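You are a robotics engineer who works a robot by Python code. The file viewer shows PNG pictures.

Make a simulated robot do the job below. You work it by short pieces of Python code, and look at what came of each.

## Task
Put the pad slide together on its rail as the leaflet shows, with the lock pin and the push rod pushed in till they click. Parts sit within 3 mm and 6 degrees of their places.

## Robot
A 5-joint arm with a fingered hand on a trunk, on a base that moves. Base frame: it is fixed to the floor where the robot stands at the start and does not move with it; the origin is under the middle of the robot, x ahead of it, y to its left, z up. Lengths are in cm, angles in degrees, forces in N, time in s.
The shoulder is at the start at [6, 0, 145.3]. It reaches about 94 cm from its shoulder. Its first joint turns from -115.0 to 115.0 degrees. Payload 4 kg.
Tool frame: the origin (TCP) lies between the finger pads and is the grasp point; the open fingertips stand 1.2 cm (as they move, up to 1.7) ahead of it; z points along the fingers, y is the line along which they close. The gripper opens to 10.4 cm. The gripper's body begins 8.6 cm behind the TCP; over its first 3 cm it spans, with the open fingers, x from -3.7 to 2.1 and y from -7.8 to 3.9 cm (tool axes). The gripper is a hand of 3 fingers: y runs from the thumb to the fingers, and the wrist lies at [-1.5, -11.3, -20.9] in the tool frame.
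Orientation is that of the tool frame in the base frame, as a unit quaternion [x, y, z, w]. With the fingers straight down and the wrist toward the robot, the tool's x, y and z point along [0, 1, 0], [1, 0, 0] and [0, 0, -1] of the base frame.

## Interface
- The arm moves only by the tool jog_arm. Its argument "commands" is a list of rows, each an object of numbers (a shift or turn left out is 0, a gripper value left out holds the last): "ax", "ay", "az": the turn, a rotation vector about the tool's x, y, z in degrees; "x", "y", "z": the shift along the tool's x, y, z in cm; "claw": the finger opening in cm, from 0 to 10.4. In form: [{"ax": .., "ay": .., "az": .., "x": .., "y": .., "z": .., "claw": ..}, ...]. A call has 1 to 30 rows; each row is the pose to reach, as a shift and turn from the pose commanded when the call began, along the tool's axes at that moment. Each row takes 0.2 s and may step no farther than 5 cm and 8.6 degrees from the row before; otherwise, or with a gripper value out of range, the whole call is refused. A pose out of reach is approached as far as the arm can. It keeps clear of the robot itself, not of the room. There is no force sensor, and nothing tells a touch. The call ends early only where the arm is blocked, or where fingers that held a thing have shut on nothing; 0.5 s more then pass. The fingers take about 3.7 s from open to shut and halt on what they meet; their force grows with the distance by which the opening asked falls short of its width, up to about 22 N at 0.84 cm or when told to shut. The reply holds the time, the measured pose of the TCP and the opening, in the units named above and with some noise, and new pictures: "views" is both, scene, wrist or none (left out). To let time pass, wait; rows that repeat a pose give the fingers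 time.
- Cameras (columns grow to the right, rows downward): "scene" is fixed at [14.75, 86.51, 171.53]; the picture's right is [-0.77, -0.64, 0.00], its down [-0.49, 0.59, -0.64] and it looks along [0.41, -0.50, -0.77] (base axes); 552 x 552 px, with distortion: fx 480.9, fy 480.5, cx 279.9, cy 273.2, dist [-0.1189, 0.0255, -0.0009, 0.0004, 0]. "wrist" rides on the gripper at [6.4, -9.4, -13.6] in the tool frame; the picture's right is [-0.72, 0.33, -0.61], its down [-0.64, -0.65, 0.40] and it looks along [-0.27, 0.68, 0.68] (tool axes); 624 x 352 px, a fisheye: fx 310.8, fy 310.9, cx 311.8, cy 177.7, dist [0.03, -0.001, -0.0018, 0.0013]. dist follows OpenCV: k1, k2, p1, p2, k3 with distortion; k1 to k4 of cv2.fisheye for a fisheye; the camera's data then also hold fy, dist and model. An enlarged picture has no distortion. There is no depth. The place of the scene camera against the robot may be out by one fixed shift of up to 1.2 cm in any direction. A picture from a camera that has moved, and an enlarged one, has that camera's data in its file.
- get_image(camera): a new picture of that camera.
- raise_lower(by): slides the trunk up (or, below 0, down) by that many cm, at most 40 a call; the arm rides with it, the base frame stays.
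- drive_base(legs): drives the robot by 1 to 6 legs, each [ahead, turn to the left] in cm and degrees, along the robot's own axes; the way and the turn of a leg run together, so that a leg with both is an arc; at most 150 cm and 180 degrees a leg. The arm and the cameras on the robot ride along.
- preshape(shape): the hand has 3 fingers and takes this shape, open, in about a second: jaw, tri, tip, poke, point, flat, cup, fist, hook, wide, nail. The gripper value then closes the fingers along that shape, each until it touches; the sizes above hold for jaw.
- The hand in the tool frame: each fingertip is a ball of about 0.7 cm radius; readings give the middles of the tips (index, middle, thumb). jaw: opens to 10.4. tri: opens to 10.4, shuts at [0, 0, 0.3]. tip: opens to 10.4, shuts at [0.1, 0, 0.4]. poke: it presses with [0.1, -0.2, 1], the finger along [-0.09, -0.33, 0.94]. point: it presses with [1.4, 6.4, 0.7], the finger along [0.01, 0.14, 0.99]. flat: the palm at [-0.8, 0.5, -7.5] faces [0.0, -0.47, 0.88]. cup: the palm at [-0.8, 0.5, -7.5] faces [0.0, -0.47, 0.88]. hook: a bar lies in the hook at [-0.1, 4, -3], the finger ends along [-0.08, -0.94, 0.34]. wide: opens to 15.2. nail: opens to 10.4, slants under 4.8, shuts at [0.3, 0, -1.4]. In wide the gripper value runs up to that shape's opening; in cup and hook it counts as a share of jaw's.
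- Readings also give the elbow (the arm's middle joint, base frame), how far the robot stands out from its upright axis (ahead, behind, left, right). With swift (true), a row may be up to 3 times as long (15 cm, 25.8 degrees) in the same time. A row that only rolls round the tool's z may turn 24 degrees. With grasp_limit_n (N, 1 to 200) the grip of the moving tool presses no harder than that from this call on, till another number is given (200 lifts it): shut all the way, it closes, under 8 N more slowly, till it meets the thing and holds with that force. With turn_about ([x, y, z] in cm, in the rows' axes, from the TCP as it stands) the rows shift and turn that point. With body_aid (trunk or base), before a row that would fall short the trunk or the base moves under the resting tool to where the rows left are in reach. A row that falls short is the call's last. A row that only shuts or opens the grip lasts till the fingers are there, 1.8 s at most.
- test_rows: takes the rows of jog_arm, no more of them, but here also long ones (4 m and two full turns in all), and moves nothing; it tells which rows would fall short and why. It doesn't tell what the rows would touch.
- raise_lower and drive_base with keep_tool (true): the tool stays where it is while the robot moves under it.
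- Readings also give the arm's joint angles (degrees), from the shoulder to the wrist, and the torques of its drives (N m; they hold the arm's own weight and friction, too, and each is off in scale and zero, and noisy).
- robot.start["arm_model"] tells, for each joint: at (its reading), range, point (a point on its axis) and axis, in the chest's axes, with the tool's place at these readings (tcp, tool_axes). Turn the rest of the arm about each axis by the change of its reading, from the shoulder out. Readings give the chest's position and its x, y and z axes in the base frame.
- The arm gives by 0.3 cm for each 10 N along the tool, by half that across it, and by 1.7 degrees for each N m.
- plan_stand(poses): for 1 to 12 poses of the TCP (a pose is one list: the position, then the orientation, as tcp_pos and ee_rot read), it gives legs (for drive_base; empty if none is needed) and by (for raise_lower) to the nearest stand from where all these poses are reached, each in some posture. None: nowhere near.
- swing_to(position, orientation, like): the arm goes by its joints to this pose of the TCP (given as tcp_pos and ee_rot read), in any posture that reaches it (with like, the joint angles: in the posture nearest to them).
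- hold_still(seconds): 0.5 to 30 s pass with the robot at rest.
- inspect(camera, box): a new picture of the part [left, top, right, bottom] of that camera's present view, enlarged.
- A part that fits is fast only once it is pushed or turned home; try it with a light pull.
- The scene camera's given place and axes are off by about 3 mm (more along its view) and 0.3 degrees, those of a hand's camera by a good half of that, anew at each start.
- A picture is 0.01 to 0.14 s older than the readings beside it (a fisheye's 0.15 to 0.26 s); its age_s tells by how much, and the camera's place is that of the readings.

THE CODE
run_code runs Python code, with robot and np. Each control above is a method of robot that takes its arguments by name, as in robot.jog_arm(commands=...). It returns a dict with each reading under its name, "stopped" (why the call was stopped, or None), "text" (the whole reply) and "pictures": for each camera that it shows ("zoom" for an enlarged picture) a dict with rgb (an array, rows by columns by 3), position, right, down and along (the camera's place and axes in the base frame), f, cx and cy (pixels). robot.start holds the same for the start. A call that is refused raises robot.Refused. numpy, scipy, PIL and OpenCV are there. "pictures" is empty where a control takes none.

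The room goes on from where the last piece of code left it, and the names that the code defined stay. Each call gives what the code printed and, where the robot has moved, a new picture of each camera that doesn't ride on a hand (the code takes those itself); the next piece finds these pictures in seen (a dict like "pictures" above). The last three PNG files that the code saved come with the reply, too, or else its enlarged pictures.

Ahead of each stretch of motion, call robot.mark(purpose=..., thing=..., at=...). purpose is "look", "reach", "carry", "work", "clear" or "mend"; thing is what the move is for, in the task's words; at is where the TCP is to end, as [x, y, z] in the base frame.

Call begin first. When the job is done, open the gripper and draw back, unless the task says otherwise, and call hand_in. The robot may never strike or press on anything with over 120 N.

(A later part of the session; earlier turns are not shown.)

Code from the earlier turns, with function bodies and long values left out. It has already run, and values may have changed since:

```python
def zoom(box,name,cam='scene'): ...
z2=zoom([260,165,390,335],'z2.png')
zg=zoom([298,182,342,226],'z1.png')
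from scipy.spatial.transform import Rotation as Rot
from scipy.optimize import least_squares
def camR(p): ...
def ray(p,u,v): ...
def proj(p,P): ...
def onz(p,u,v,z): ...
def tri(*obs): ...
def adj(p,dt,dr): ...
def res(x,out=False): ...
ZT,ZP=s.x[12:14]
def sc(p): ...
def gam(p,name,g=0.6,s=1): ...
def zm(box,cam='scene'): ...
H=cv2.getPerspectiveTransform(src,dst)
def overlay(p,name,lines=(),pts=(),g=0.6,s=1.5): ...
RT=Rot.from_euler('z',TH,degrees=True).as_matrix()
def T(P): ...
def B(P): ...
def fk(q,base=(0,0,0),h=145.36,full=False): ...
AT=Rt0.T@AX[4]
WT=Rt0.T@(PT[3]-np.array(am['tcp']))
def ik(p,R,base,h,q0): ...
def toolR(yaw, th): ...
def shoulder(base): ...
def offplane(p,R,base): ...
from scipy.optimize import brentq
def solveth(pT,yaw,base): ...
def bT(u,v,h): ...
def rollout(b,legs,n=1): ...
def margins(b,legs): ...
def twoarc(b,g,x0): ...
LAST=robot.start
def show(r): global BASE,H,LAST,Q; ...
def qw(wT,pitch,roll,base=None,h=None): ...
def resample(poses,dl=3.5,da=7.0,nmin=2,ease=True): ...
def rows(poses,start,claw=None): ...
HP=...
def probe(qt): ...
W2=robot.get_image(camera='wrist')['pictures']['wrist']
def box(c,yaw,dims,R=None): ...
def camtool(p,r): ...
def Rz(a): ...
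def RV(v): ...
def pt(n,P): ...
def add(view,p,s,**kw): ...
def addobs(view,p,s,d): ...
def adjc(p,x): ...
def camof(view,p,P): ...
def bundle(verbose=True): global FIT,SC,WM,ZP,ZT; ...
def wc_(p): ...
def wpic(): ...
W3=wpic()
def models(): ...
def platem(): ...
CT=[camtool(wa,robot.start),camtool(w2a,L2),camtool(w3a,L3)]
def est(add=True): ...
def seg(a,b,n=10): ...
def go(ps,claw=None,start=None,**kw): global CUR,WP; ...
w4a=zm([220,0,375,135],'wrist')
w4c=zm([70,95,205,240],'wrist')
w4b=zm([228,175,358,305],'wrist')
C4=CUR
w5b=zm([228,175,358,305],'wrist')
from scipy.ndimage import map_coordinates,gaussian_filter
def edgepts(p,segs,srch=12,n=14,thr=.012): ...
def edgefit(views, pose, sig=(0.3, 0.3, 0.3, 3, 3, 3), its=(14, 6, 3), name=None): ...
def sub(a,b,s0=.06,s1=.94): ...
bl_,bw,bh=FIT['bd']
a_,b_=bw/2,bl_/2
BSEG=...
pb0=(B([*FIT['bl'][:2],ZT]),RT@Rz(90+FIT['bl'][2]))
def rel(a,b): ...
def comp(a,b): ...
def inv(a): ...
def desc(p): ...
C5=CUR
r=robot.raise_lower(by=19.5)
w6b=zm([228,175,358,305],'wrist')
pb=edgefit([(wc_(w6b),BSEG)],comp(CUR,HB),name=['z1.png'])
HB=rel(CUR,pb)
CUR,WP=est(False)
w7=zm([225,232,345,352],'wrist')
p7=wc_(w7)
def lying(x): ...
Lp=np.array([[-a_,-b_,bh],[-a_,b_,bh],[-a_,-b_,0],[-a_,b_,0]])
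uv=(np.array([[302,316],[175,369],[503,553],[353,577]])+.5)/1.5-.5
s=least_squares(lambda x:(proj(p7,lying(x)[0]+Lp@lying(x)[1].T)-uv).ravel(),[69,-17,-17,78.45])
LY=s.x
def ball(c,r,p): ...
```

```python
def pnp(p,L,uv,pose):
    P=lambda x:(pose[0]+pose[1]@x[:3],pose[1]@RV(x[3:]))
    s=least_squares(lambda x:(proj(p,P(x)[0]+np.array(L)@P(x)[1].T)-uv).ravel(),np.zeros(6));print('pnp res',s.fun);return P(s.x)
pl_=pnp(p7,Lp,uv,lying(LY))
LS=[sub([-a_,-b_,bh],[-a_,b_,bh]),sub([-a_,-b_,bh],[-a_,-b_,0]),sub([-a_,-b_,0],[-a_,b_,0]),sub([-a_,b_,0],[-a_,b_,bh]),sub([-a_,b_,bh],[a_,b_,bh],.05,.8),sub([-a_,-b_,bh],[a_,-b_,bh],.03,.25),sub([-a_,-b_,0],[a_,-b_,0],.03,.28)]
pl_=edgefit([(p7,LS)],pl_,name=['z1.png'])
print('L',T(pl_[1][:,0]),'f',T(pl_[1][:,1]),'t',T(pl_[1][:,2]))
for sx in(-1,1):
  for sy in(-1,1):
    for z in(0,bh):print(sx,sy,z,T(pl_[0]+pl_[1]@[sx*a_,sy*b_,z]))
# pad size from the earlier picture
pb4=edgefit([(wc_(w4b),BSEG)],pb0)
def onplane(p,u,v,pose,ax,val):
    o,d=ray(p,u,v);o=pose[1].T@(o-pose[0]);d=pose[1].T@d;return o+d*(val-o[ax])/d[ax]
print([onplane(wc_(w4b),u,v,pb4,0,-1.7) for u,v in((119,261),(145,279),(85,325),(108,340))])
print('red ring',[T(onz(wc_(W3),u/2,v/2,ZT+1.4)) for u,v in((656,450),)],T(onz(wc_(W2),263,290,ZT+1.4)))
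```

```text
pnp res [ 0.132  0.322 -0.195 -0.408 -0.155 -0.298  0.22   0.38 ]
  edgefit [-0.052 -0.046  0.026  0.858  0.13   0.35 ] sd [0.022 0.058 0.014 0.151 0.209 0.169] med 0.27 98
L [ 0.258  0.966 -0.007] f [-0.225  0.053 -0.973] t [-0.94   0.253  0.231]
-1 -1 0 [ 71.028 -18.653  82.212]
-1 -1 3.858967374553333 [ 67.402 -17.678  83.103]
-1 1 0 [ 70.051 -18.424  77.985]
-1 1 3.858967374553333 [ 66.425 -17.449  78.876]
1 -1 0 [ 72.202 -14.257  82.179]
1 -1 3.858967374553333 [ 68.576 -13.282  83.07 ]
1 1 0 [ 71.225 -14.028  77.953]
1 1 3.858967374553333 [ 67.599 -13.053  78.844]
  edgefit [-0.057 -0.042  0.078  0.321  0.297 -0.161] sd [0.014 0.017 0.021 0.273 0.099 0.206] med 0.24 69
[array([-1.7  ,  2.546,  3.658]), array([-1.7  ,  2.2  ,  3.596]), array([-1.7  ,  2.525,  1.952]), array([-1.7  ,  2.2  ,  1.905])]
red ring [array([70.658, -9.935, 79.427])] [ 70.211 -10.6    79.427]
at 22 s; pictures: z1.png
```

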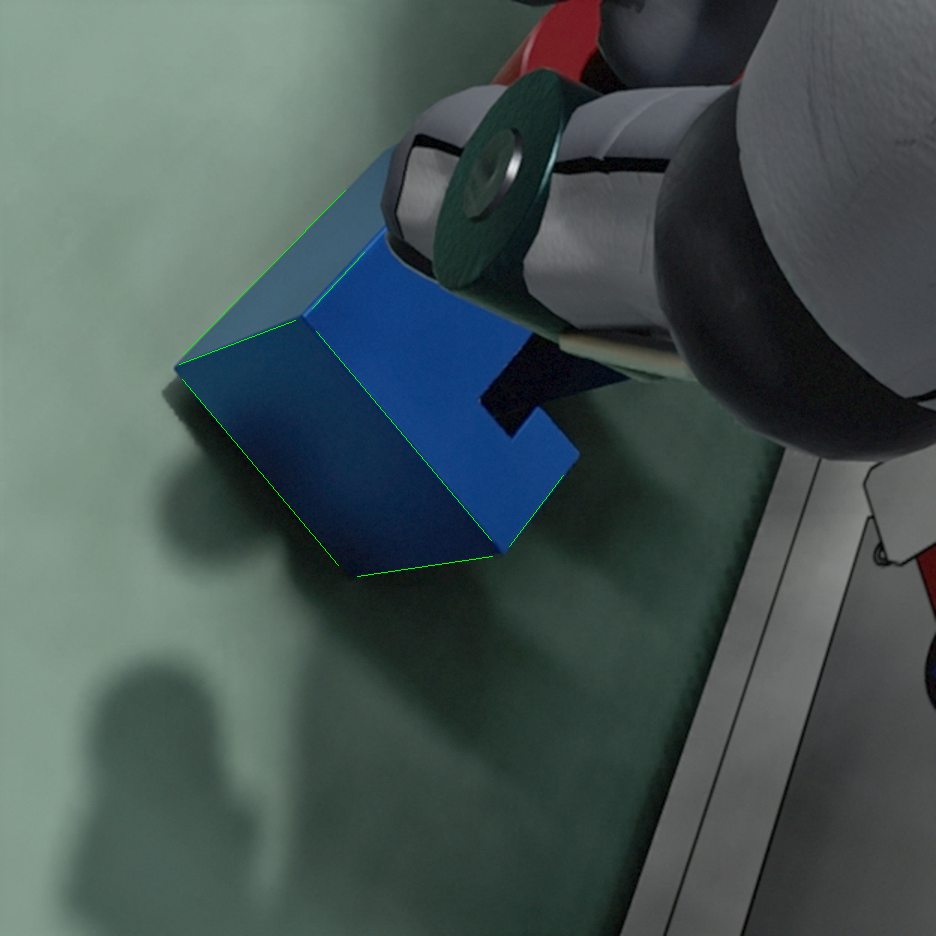

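```python
def circ(cT,r,n=40):
    t=np.linspace(0,2*np.pi,n);return B(np.c_[cT[0]+r*np.cos(t),cT[1]+r*np.sin(t),0*t+cT[2]])
X,e=tri((sc(z2),190,171),(wc_(W3),660/2,456/2));RC=T(X);print(RC,e)
overlay(sc(zg),'z1.png',[circ(RC,2.1),circ(RC,1.1),circ([RC[0],RC[1],ZT],2.1)],s=1.2)
def bbox(pose):
    V=np.array([[sx*a_,sy*b_,z] for z in(0,bh) for sx,sy in((1,1),(1,-1),(-1,-1),(-1,1))])@pose[1].T+pose[0]
    return [np.linspace(V[i],V[j],8) for i,j in((0,1),(1,2),(2,3),(3,0),(4,5),(5,6),(6,7),(7,4),(0,4),(1,5),(2,6),(3,7))]
overlay(wc_(W3),'z2.png',[circ(RC,2.1),circ(RC,1.1),circ([RC[0],RC[1],ZT],2.1)]+bbox(pl_),s=2)
print([onplane(p7,u/1.5,v/1.5,pl_,1,-b_) for u,v in((481,401),(512,437),(538,407),(579,455))])
```

```text
[ 70.715 -10.859  80.407] [array([-0.001, -0.   , -0.   ]), array([0.001, 0.   , 0.   ])]
[array([-1.211, -2.172,  1.46 ]), array([-1.2  , -2.172,  0.848]), array([-0.665, -2.172,  0.827]), array([-0.653, -2.172,  0.   ])]
at 22 s; pictures: z1.png, z2.png
```

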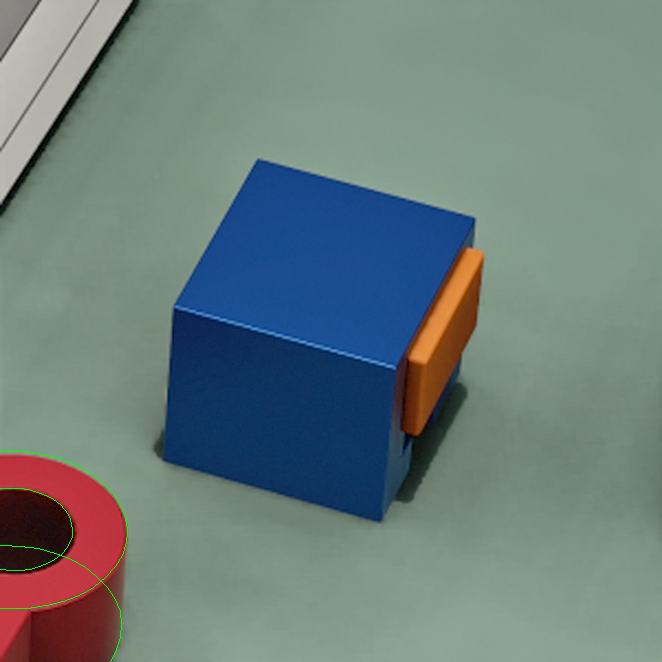

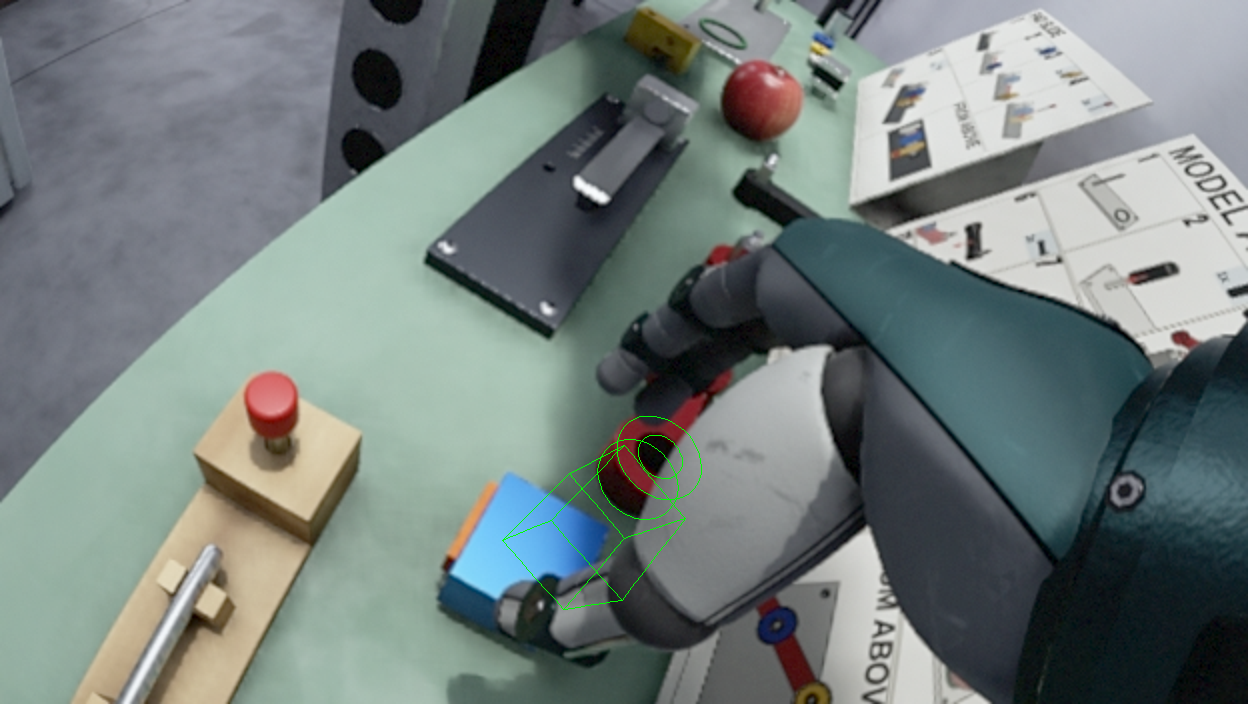

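```python
def qp(pT,pitch,roll,base=None,h=None,q0=None):
    base=BASE if base is None else base;h=H if h is None else h;q0=Q if q0 is None else q0
    mk=lambda x:np.array([x[0],x[1],x[2],pitch+90-x[1]-x[2],roll])
    s=least_squares(lambda x:fk(mk(x),base,h)[0]-B(pT),np.r_[q0[0],q0[1],max(q0[2],30)]);assert s.cost<1e-3,('unreach',pT,pitch,roll);return mk(s.x)
def prpath(fun,n=40):
    qs=[];q=Q
    for s in np.linspace(0,1,n+1):q=qp(*fun(s),q0=q);qs.append(q)
    qs=np.array(qs);print('  qmin',qs.min(0),'qmax',qs.max(0));return [fk(q,BASE,H) for q in qs]
def pitchof(q):return q[1:4].sum()-90
Lv=T(pl_[1][:,0]);YG=np.degrees(np.arctan2(-Lv[1],-Lv[0]))
cpt=T(pl_[0]+pl_[1]@[0,-0.8,2.05]);th=solveth(cpt,YG,BASE);RG=toolR(YG,th);PG=cpt-T(RG[:,2])*0.33;print(YG,th,cpt,PG)
PA=PG-T(RG[:,2])*2+[0,0,2.7]
qe,e=ik(B(PA+[0,0,11.5]),toolR(YG,solveth(PA,YG,BASE)),BASE,H,[70,70,110,-40,45]);print(qe,e)
a0=T(fk(Q,BASE,H)[0]);a1=PA+[0,0,11.5];Qs=Q.copy()
path=prpath(lambda s:(a0+(a1-a0)*s,pitchof(Qs)+(pitchof(qe)-pitchof(Qs))*s,Qs[4]+(qe[4]-Qs[4])*s))
def leafclear(path):
    hp=np.concatenate([T(p+np.r_[HP,[WT+[0,0,0]]]@R.T) for p,R in path]);return (75.7+(hp[:,2]-78)*15.1/25.9-hp[:,0]).min()*.864,hp[:,2].min()
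ps=resample(path,4,8.2);rw=rows(ps,path[0],6.3);print(len(rw),leafclear(path));tr=robot.test_rows(commands=rw)['text'];print(tr)
if tr.startswith('every'):
    robot.mark(purpose='mend',thing='blue pad carriage',at=[float(a) for a in B(PG)])
    go(ps,6.3,start=path[0])
    r=robot.raise_lower(by=-11.5);show(r);CUR,WP=est()
    overlay(wc_(WP),'z1.png',platem()+bbox(pl_)+[circ(RC,2.1)],g=0.7,s=2)
```

```text
-104.94930886151998 28.066788837311243 [ 69.38  -15.865  81.334] [ 69.23  -15.825  81.625]
[ 74.455  56.541 126.038 -47.133  40.038] [ 0.  0. -0. -0.  0. -0.]
  qmin [  67.31    53.105   39.6    -47.133 -153.9  ] qmax [ 74.455  90.    126.038  90.3    40.038]
29 (np.float64(6.299956286348827), np.float64(89.55260682491597))
would fall short: row 26 (row 26: the arm can't take that pose from this posture; short by 0.3 cm and 352.0 degrees; another posture of the arm reaches the last pose; with body_aid the robot looks for a place from which the rows are in reach)
fingertips at the last pose, as now bent (base frame): [[70.6, 2.1, 97.8], [69.1, 2.1, 97.0], [70.0, 4.0, 97.6]]
at 22 s; pictures: scene
```

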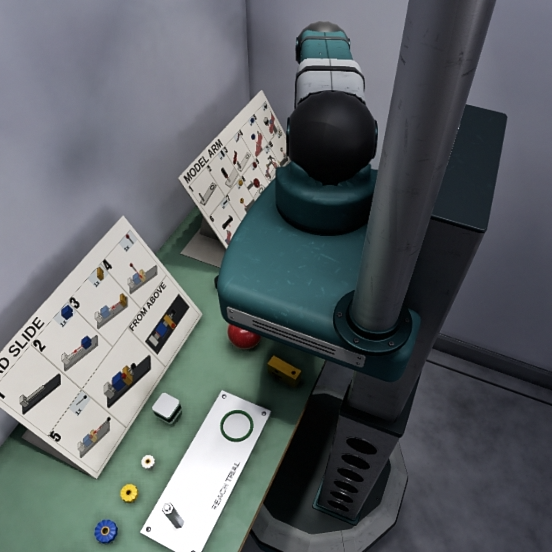

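```python
def rows(poses,start,claw=None):
    p0,R0=start;out=[];pa=np.zeros(3)
    for i,(p,R) in enumerate(poses):
        d=R0.T@(p-p0);a=np.degrees(Rot.from_matrix(R0.T@R).as_rotvec());n=np.linalg.norm(a)
        if n>90 and np.linalg.norm(a*(n-360)/n-pa)<np.linalg.norm(a-pa):a=a*(n-360)/n
        pa=a
        row=dict(zip(['x','y','z','ax','ay','az'],[round(float(v),3) for v in np.r_[d,a]]))
        c=claw[i] if isinstance(claw,(list,np.ndarray)) else claw
        if c is not None:row['claw']=float(c)
        out.append(row)
    return out
rw=rows(ps,path[0],6.3);tr=robot.test_rows(commands=rw)['text'];print(tr)
if tr.startswith('every'):
    robot.mark(purpose='mend',thing='blue pad carriage',at=[float(a) for a in B(PG)])
    go(ps,6.3,start=path[0])
    r=robot.raise_lower(by=-11.5);show(r);CUR,WP=est()
    overlay(wc_(WP),'z1.png',platem()+bbox(pl_)+[circ(RC,2.1)],g=0.7,s=2)
```

```text
every row is in reach
fingertips at the last pose, as now bent (base frame): [[70.6, 2.1, 97.8], [69.1, 2.1, 97.0], [70.0, 4.0, 97.6]]
t 28.1 stop None | tcpT [ 68.356 -15.505  97.91 ] fkT [ 68.29  -15.368  97.937] open 6.28 | baseT [ 45.798  29.618 135.94 ] 0.42 [36.63, 40.03, 15.4]
  q [ 74.4  56.6 126.  -47.2  40.2] tau [ -0.46 -16.16  -0.82  -0.89   0.09] tips [[0.62, 3.84, 0.41], [-1.15, 3.88, 0.41], [-0.07, -3.98, 0.33]] yT [-0.26  -0.966  0.   ] zT [ 0.438 -0.118 -0.891]
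["joints allow a turn about the tool's z of: [0.0, 0.0]"]
  estT [ 67.955 -15.352  97.966] y [-0.259 -0.966  0.001] z [ 0.439 -0.118 -0.891]
t 30.0 stop None | tcpT [ 68.133 -15.527  86.41 ] fkT [ 68.287 -15.444  86.539] open 6.28 | baseT [ 45.787  29.58  124.38 ] 0.42 [36.63, 40.03, 15.4]
  q [ 74.4  56.3 126.1 -47.   40.1] tau [  0.19 -16.57  -1.13  -0.9    0.14] tips [[0.62, 3.84, 0.41], [-1.15, 3.88, 0.41], [-0.07, -3.98, 0.33]] yT [-0.258 -0.966  0.001] zT [ 0.438 -0.118 -0.891]
at 30 s; pictures: scene, z1.png
```

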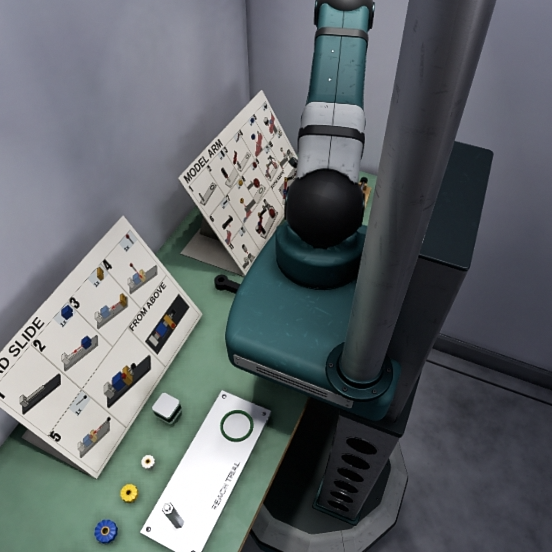

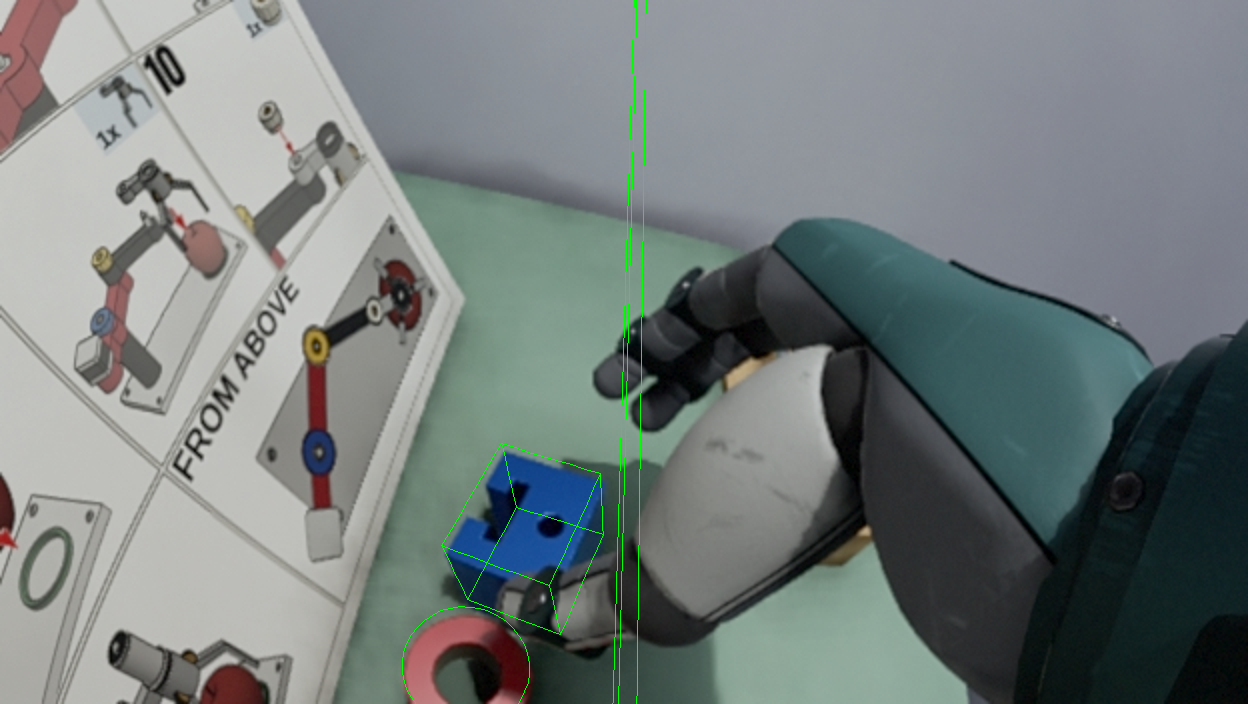

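```python
w8=zm([190,212,330,352],'wrist');p8=wc_(w8);print(desc(CUR),[c[0] for c in CT])
LS2=[sub([-a_,-b_,bh],[-a_,-b_,0]),sub([-a_,-b_,0],[a_,-b_,0],.03,.3),sub([-a_,-b_,0],[a_,-b_,0],.7,.97),sub([a_,-b_,0],[a_,-b_,bh],.05,.6),sub([a_,-b_,0],[a_,b_,0]),sub([-a_,-b_,bh],[a_,-b_,bh],.05,.85),sub([-a_,-b_,bh],[-a_,b_,bh],.05,.8)]
pl2=edgefit([(p8,LS2)],pl_,its=(30,12,5,3),name=['z1.png']);print(desc(pl2),desc(pl_))
RC2=T(comp(pl2,rel(pl_,(B(RC),np.eye(3))))[0]);print(RC2)
overlay(p8,'z2.png',bbox(pl2)+[circ(RC2,2.1),circ(RC2,1.1)],s=1.5)
```

```text
(array([ 68.013, -15.44 ,  86.426]), array([170.251, -22.278,  40.768])) [array([  6.571,  -9.349, -13.58 ]), array([  6.511,  -9.385, -13.46 ]), array([  6.5  ,  -9.371, -13.51 ]), array([  6.619,  -9.429, -13.485]), array([  6.617,  -9.41 , -13.496]), array([  6.601,  -9.267, -13.48 ]), array([  6.12 ,  -9.425, -13.8  ]), array([  6.37 ,  -9.438, -13.633])]
  edgefit [ 0.338 -0.068  0.298 -0.645 -0.233 -0.672] sd [0.023 0.026 0.016 0.263 0.193 0.267] med 0.22 97
(array([ 70.949, -15.942,  80.214]), array([-65.057, -50.368,  62.558])) (array([ 71.126, -16.34 ,  80.082]), array([-64.998, -49.451,  63.167]))
[ 70.526 -10.465  80.583]
at 30 s; pictures: z1.png, z2.png
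```

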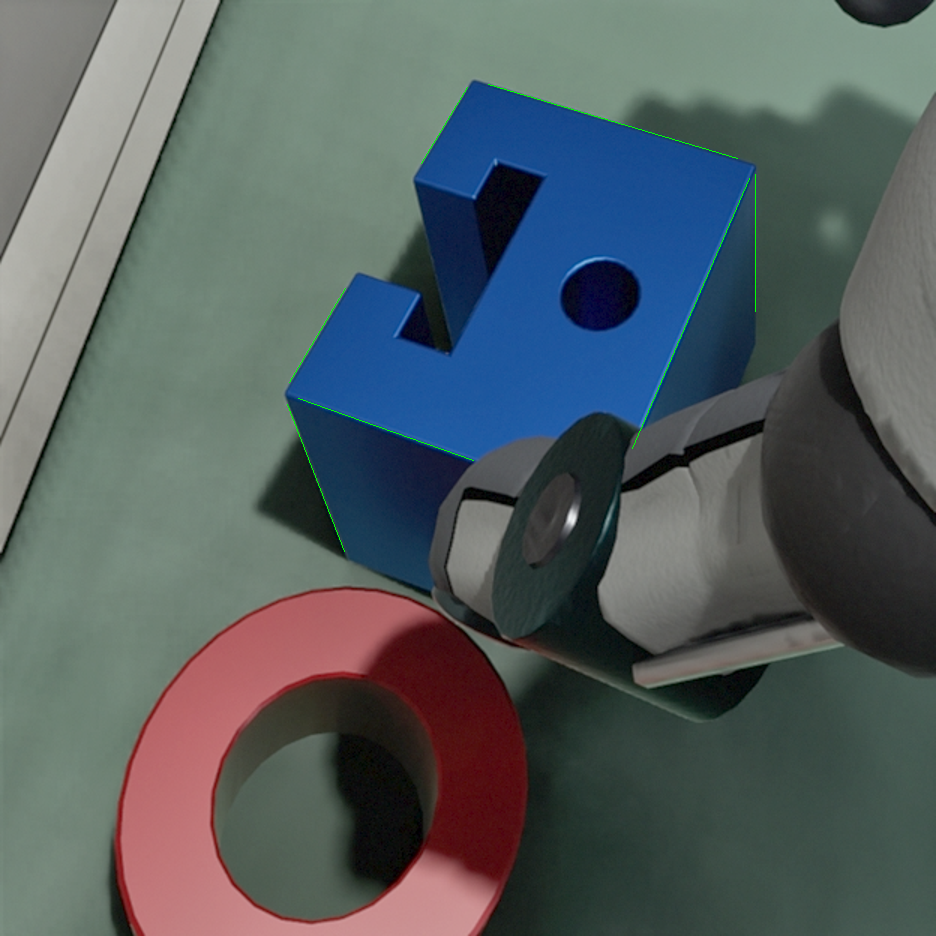

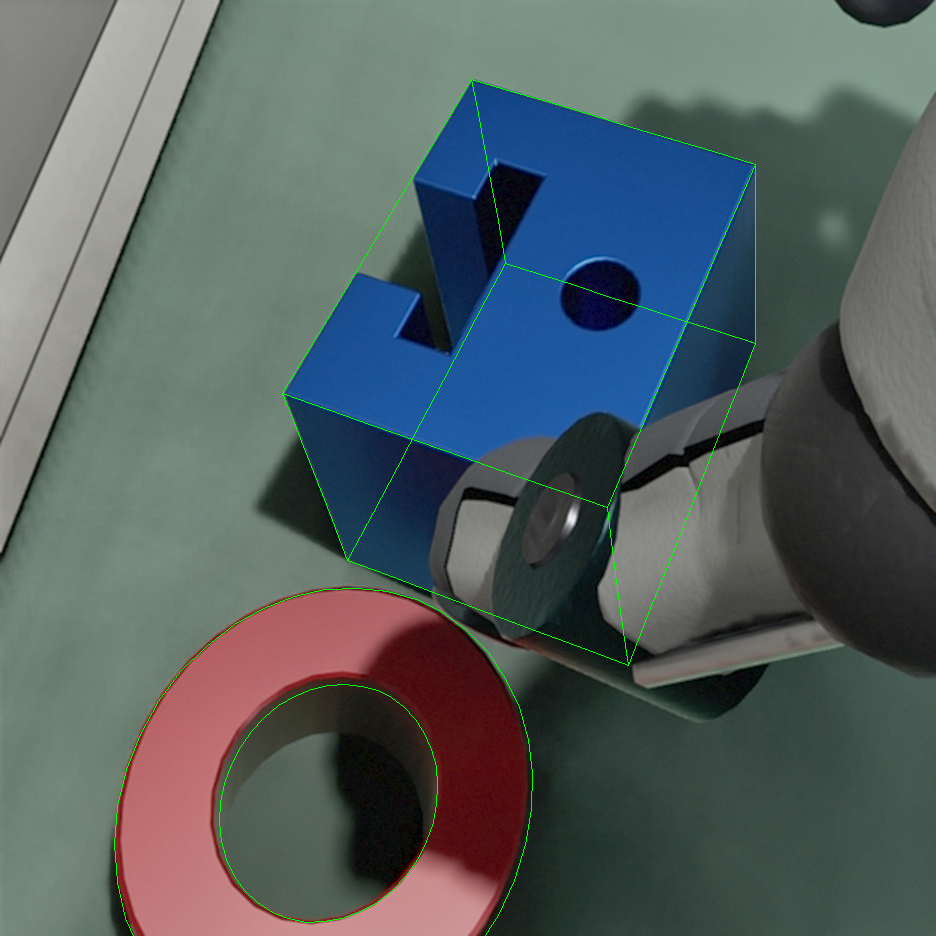

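```python
print([onplane(p8,u/1.5,v/1.5,pl2,1,-b_) for u,v in((415,180),(474,198),(496,160),(546,176),(451,355),(396,336),(419,293),(358,274),(600,294),(560,294),(641,294))])
RcT=Rot.from_matrix([c[1] for c in CT]).mean().as_matrix()
WM=WM.copy();WM[:3]+=RcT.T@[0,.2,0];pl2=(pl2[0]+CUR[1]@[0,.2,0],pl2[1])
Lv=T(pl2[1][:,0]+pl_[1][:,0]);YG=np.degrees(np.arctan2(-Lv[1],-Lv[0]))
cpt=T(pl2[0]+pl2[1]@[-0.05,-0.78,2.0]);th=solveth(cpt,YG,BASE);RG=toolR(YG,th);PG=cpt-T(RG[:,2])*0.33;print(YG,th,PG)
m=(B(PG+[-.3,.08,2]),RG);ps=resample(seg(CUR,m)+seg(m,(B(PG),RG)),1.2)
go(ps+[ps[-1]])
w9=zm([228,175,358,305],'wrist');gam(w9,'z1.png',.6,1.2)
go([CUR]*8,claw=0,grasp_limit_n=200)
w10=zm([228,175,358,305],'wrist');gam(w10,'z2.png',.6,1.2)
```

```text
[array([-0.673, -2.172,  0.046]), array([-0.681, -2.172,  0.835]), array([-1.263, -2.172,  0.841]), array([-1.256, -2.172,  1.516]), array([ 1.256, -2.172,  1.524]), array([ 1.252, -2.172,  0.834]), array([ 0.682, -2.172,  0.82 ]), array([ 0.696, -2.172,  0.04 ]), array([ 0.002, -2.172,  2.784]), array([ 0.155, -2.172,  2.35 ]), array([-0.155, -2.172,  3.228])]
-104.91142292670378 27.850136276454545 [ 69.014 -15.693  81.707]
t 31.7 stop None | tcpT [ 69.201 -15.827  81.72 ] fkT [ 69.284 -15.717  81.837] open 6.28 | baseT [ 45.79  29.59 124.38] 0.42 [36.63, 40.03, 15.4]
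  q [ 73.4  65.  119.9 -49.8  41.2] tau [ -0.16 -16.97  -1.14  -0.89   0.15] tips [[0.62, 3.84, 0.41], [-1.15, 3.88, 0.41], [-0.07, -3.98, 0.33]] yT [-0.254 -0.967 -0.002] zT [ 0.449 -0.116 -0.886]
["joints allow a turn about the tool's z of: [0.0, 0.0]"]
  estT [ 68.909 -15.685  81.769] y [-0.255 -0.967 -0.002] z [ 0.452 -0.117 -0.884]
t 34.5 stop None | tcpT [ 69.189 -15.835  81.68 ] fkT [ 69.212 -15.76   81.837] open 3.76 | baseT [ 45.797  29.577 124.38 ] 0.42 [36.63, 40.03, 15.4]
  q [ 73.5  65.  119.9 -49.8  41.2] tau [  0.43 -17.98  -0.81  -1.07   0.13] tips [[0.63, 2.61, 0.43], [-1.14, 2.68, 0.45], [-0.05, -2.91, 0.39]] yT [-0.254 -0.967 -0.002] zT [ 0.449 -0.116 -0.886]
["joints allow a turn about the tool's z of: [0.0, 0.0]"]
  estT [ 68.933 -15.704  81.731] y [-0.255 -0.967 -0.002] z [ 0.451 -0.117 -0.885]
at 35 s; pictures: scene, z1.png, z2.png
```

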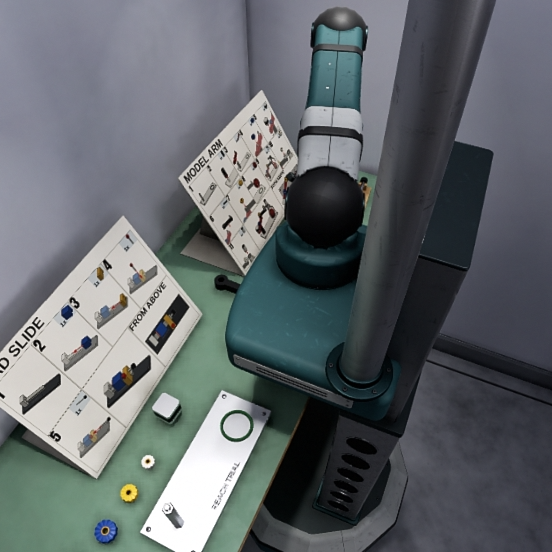

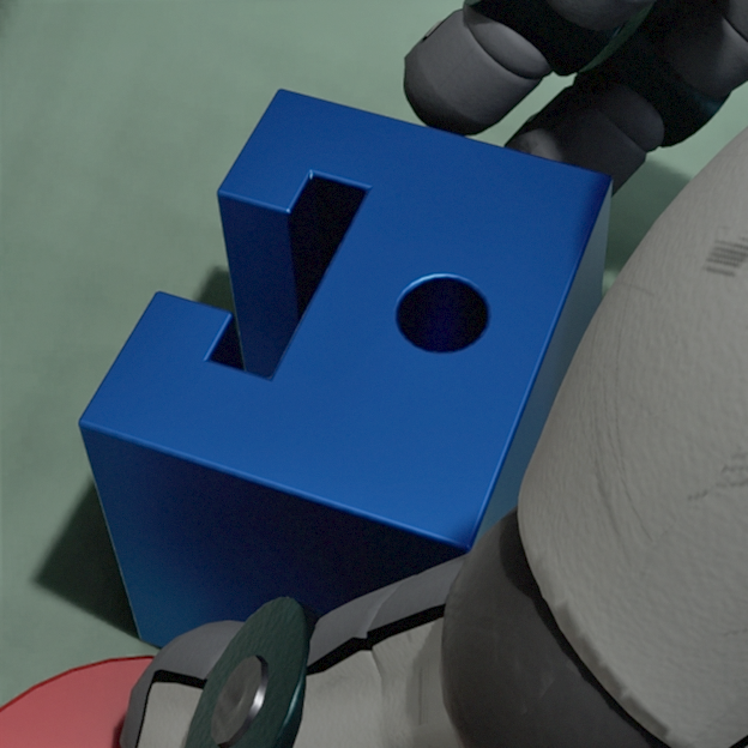

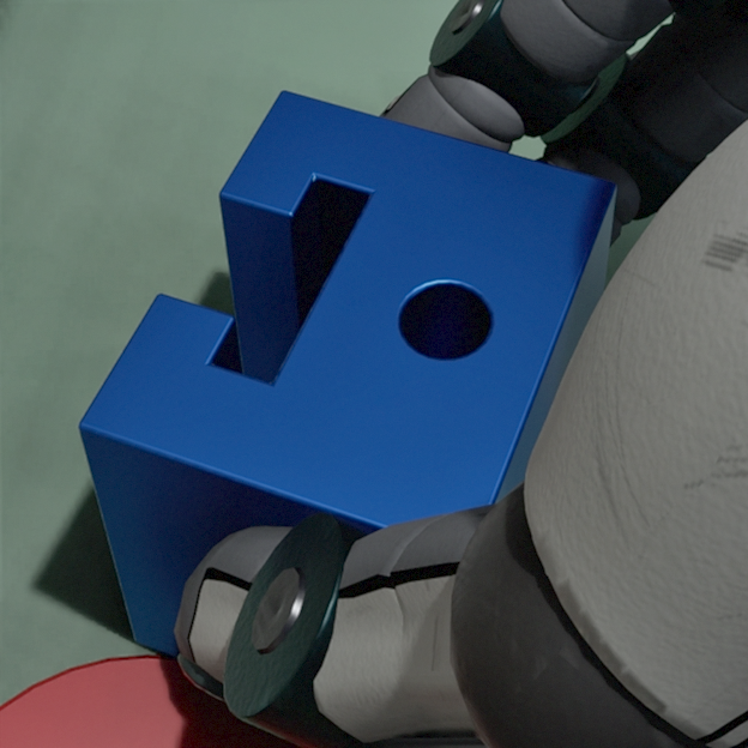

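```python
LS3=[sub([-a_,-b_,bh],[-a_,-b_,0]),sub([-a_,-b_,0],[a_,-b_,0],.03,.3),sub([-a_,-b_,0],[a_,-b_,0],.7,.97),sub([a_,-b_,0],[a_,-b_,bh],.05,.6),sub([a_,-b_,0],[a_,b_,0]),sub([-a_,-b_,bh],[a_,-b_,bh],.05,.85),sub([-a_,-b_,bh],[-a_,b_,bh],.05,.5),sub([-.68,-b_,0],[-.68,b_,0],.05,.8)]
ZB=[228,175,358,305]
pb=edgefit([(wc_(w10),LS3)],pl2,its=(20,8,3));HB=rel(CUR,pb);HB0=HB
def shift(P,dT):return (P[0]+B(dT),P[1])
def inhand(name='z1.png'):
    global HB,WZ
    WZ=zm(ZB,'wrist');pb=edgefit([(wc_(WZ),LS3)],comp(CUR,HB),its=(24,10,3),name=[name]);HB=rel(CUR,pb);d=rel(HB0,HB);print('  slip',d[0]+d[1]@[0,-.8,2]-[0,-.8,2],np.degrees(Rot.from_matrix(d[1]).as_rotvec()),'pose',desc(pb));return pb
go([shift(CUR,[0,0,z]) for z in(.2,.45,.7,.7,.7)])
pb=inhand()
```

```text
edgefit [ 0.076 -0.052  0.132 -1.264  0.474  0.098] sd [0.021 0.018 0.013 0.237 0.133 0.211] med 0.35 108
t 35.6 stop None | tcpT [ 69.117 -15.68   82.52 ] fkT [ 69.176 -15.65   82.51 ] open 3.75 | baseT [ 45.797  29.577 124.38 ] 0.42 [36.63, 40.03, 15.4]
  q [ 73.5  63.8 120.9 -49.6  41.1] tau [  0.62 -19.01  -0.89  -1.17   0.13] tips [[0.63, 2.61, 0.43], [-1.14, 2.68, 0.45], [-0.05, -2.91, 0.39]] yT [-0.256 -0.967 -0.001] zT [ 0.449 -0.118 -0.886]
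["joints allow a turn about the tool's z of: [0.0, 0.0]"]
  estT [ 69.049 -15.668  82.49 ] y [-0.254 -0.967 -0.   ] z [ 0.45  -0.118 -0.885]
  edgefit [ 0.011 -0.03   0.002 -0.973 -0.267  0.048] sd [0.02  0.018 0.012 0.223 0.131 0.197] med 0.29 106
  slip [0.003 0.004 0.015] [-0.973 -0.267  0.048] pose (array([ 70.925, -15.987,  81.079]), array([-67.059, -51.457,  61.927]))
at 36 s; pictures: scene, z1.png
```

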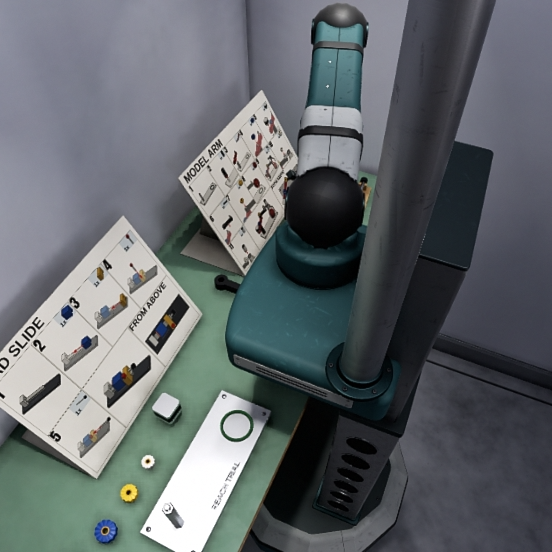

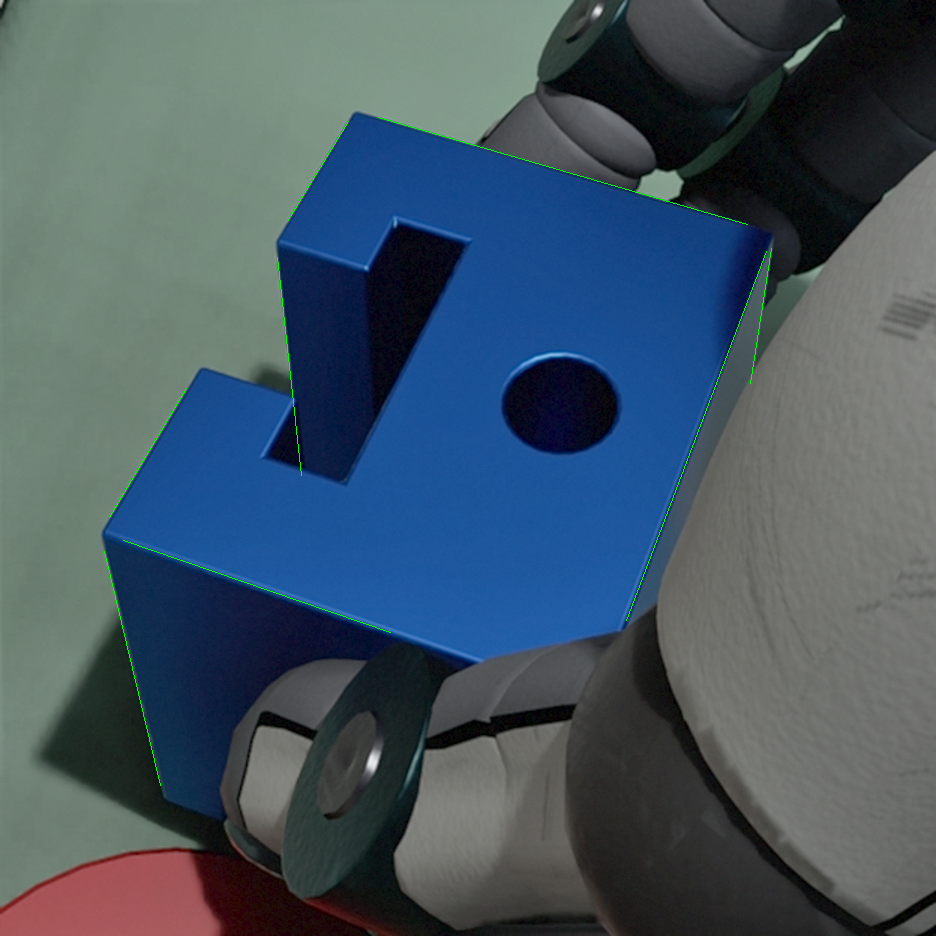

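```python
def railpose(v,dz=0,du=0,pl=None):
    # frame on the rail's centre line, v from the pin hole, z on the plate's top
    u0,v0,yaw,_=FIT['pl'];PLT=(B([u0,v0,ZP]),RT@Rz(yaw)) if pl is None else pl
    return comp(PLT,(np.array([du,v,dz],float),np.eye(3)))
def needdrive(tp):
    return brentq(lambda d:offplane(tp[0],tp[1],rollout(BASE,[[d,0]])[-1]),-60,5)
tp=comp(railpose(-4.3,.1),inv(HB));d=needdrive(tp);b2=rollout(BASE,[[d,0]])[-1];print(d,T(tp[0]),T(tp[1]@AT),ik(tp[0],tp[1],b2,H,[45,90,40,100,120]))
robot.mark(purpose='carry',thing='blue pad carriage',at=[float(a) for a in tp[0]])
a0=T(fk(Q,BASE,H)[0]);a1=np.array([62.,-3.5,86.5]);Qs=Q.copy()
def f1(s):
    k=np.clip((s-.12)/.88,0,1);k2=k*k*(2-k)
    p=a0+(a1-a0)*k2;p[2]=a0[2]+(a1[2]-a0[2])*np.sin(min(s/.33,1)*np.pi/2);return p,pitchof(Qs)+(90-pitchof(Qs))*k,Qs[4]+(66-Qs[4])*k
path=prpath(f1);ps=resample(path,1.4,4);print(len(ps),leafclear(path))
print([np.concatenate(bbox(comp(p,HB)))[:,2].min().round(1) for p in ps]);print([T(p[0]).round(1) for p in ps])
tr=robot.test_rows(commands=rows(ps,path[0]))['text'];print(tr)
if tr.startswith('every'):
    go(ps,start=path[0]);pb=inhand();overlay(wc_(WP),'z2.png',[],g=.7,s=2)
```

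```text
-22.72759403199055 [60.544 -0.179 81.412] [-0.595  0.631 -0.497] (array([ 47.065,  97.105,  34.719, 108.344, 115.168]), array([-0.   , -0.001, -0.   , -0.001,  0.   ,  0.002]))
  qmin [ 73.5    46.629 120.9   -49.6    41.1  ] qmax [ 79.647  63.8   127.916   5.695  66.   ]
17 (np.float64(5.58445335824745), np.float64(81.5261168295241))
[np.float64(79.4), np.float64(80.5), np.float64(81.6), np.float64(82.2), np.float64(82.5), np.float64(82.5), np.float64(82.4), np.float64(82.3), np.float64(82.3), np.float64(82.2), np.float64(82.2), np.float64(82.1), np.float64(82.1), np.float64(82.1), np.float64(82.1), np.float64(82.2), np.float64(82.2)]
[array([ 69.2, -15.6,  83. ]), array([ 69.2, -15.6,  84. ]), array([ 69.1, -15.6,  85.2]), array([ 69. , -15.3,  86. ]), array([ 68.7, -14.8,  86.4]), array([ 68.3, -14.1,  86.5]), array([ 67.8, -13.2,  86.5]), array([ 67.2, -12.3,  86.5]), array([ 66.6, -11.2,  86.5]), array([ 65.9, -10.1,  86.5]), array([65.2, -8.9, 86.5]), array([64.5, -7.8, 86.5]), array([63.9, -6.6, 86.5]), array([63.2, -5.5, 86.5]), array([62.6, -4.5, 86.5]), array([62.2, -3.8, 86.5]), array([62. , -3.5, 86.5])]
every row is in reach
fingertips at the last pose, as now bent (base frame): [[60.1, 11.1, 84.5], [58.8, 12.2, 84.5], [62.4, 14.8, 87.9]]
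t 39.5 stop None | tcpT [62.03  -3.548 86.36 ] fkT [62.102 -3.514 86.356] open 3.74 | baseT [ 45.807  29.575 124.38 ] 0.42 [36.63, 40.03, 15.4]
  q [ 79.5  46.9 127.6   5.4  66.4] tau [ -0.55 -16.29  -1.92   0.01  -0.06] tips [[0.63, 2.61, 0.43], [-1.14, 2.68, 0.45], [-0.05, -2.91, 0.39]] yT [-0.658 -0.452 -0.602] zT [ 0.497  0.34  -0.798]
["joints allow a turn about the tool's z of: [0.0, 0.0]"]
  estT [62.025 -3.309 86.32 ] y [-0.657 -0.454 -0.602] z [ 0.497  0.34  -0.798]
  edgefit [-0.012 -0.013 -0.005 -0.507  0.012  0.671] sd [0.019 0.016 0.011 0.218 0.124 0.203] med 0.3 107
  slip [0.    0.009 0.017] [-1.482 -0.249  0.718] pose (array([63.768, -3.369, 84.722]), array([-38.239, -47.32 ,  14.863]))
at 39 s; pictures: scene, z1.png, z2.png
```

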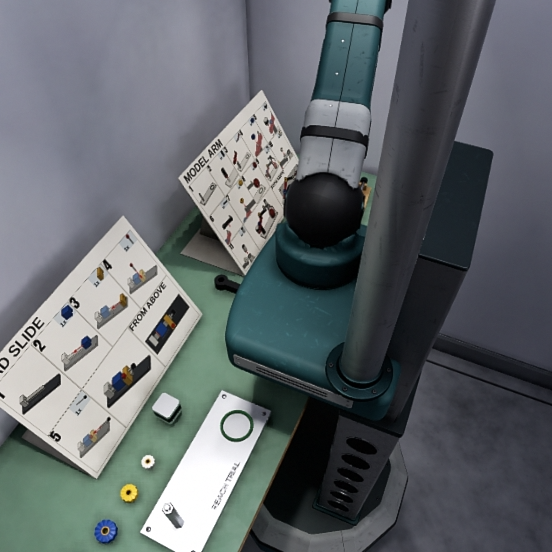

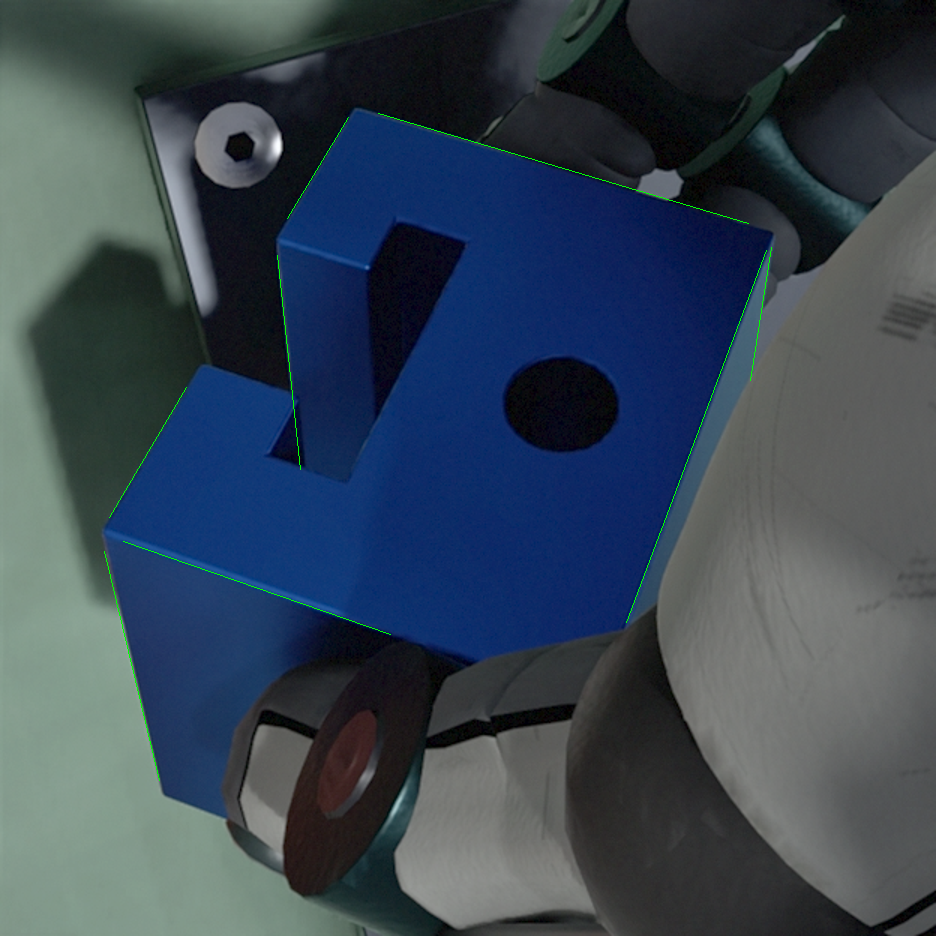

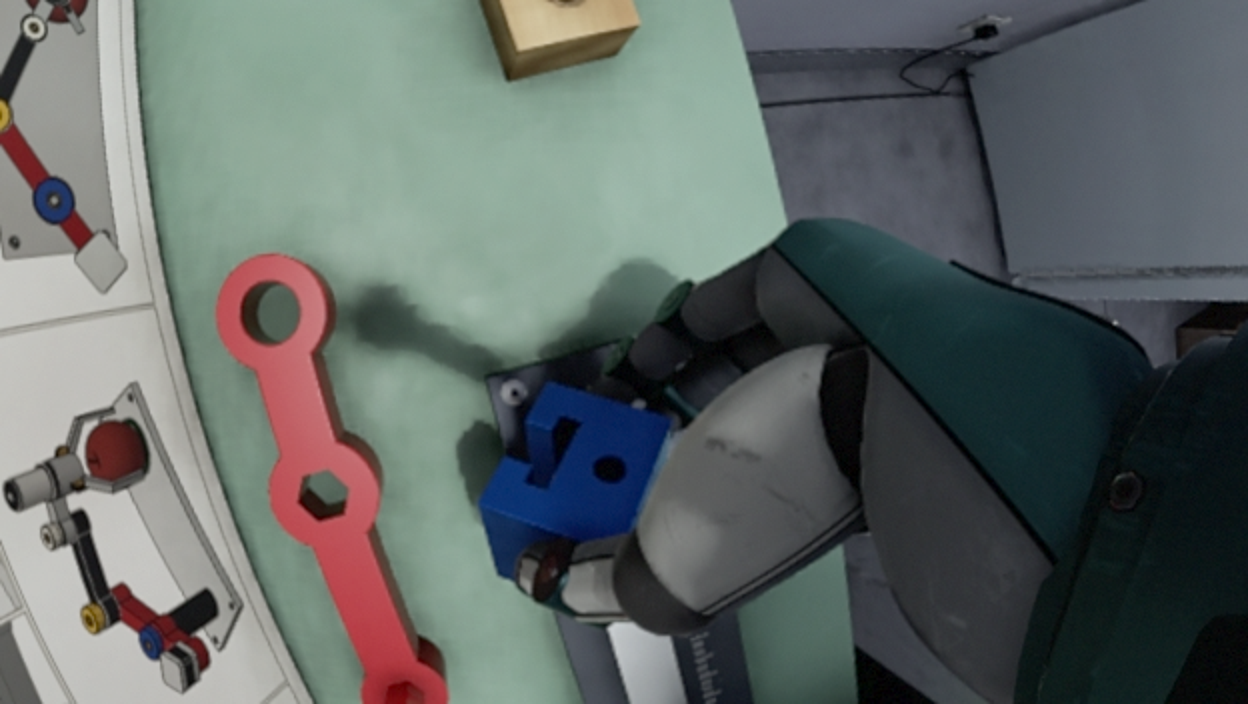

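```python
tp=comp(railpose(-3.7,.1),inv(HB));d=needdrive(tp);b2=rollout(BASE,[[d,0]])[-1];print(d)
for v,dz in((-5,1),(-5,.1),(-3.7,.1)):
    tp=comp(railpose(v,dz),inv(HB));print(ik(tp[0],tp[1],b2,H,[45,90,40,100,120]))
r=robot.drive_base(legs=[[round(d,1),0]],keep_tool=True);show(r);print(r['text'].split('\n')[-2:]);CUR,WP=est();pb=inhand()
```

```text
-21.33046227951982
(array([ 49.021,  94.047,  39.865, 106.613, 114.281]), array([ 0.056,  0.085,  0.   ,  0.103, -0.068, -0.252]))
(array([ 49.021,  96.134,  37.131, 107.26 , 114.281]), array([ 0.056,  0.085,  0.   ,  0.103, -0.068, -0.252]))
(array([ 47.939,  93.501,  42.904, 104.124, 114.758]), array([-0.   , -0.001, -0.   , -0.001,  0.   ,  0.002]))
t 44.4 stop None | tcpT [62.021 -3.39  86.3  ] fkT [62.012 -3.458 86.207] open 3.59 | baseT [ 24.494  29.396 124.22 ] 0.43 [16.01, 34.49, 15.7]
  q [ 50.9  51.8 110.   18.2  95. ] tau [  0.3  -18.84  -2.91   0.02   0.11] tips [[0.63, 2.61, 0.43], [-1.08, 2.58, 0.55], [-0.05, -2.91, 0.39]] yT [-0.658 -0.452 -0.602] zT [ 0.497  0.34  -0.798]
['chest position: [15.93, 34.79, 124.22]', 'chest axes: [[0.963, 0.2694, -0.0004], [-0.2694, 0.963, 0.0001], [0.0004, 0.0, 1.0]]']
  edgefit [-0.004 -0.043 -0.035 -0.791 -0.255 -0.6  ] sd [0.019 0.017 0.011 0.217 0.124 0.205] med 0.33 105
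  slip [-0.021 -0.007 -0.007] [-2.271 -0.516  0.12 ] pose (array([63.68 , -3.536, 84.789]), array([-38.691, -47.932,  14.198]))
at 44 s; pictures: scene, z1.png
```

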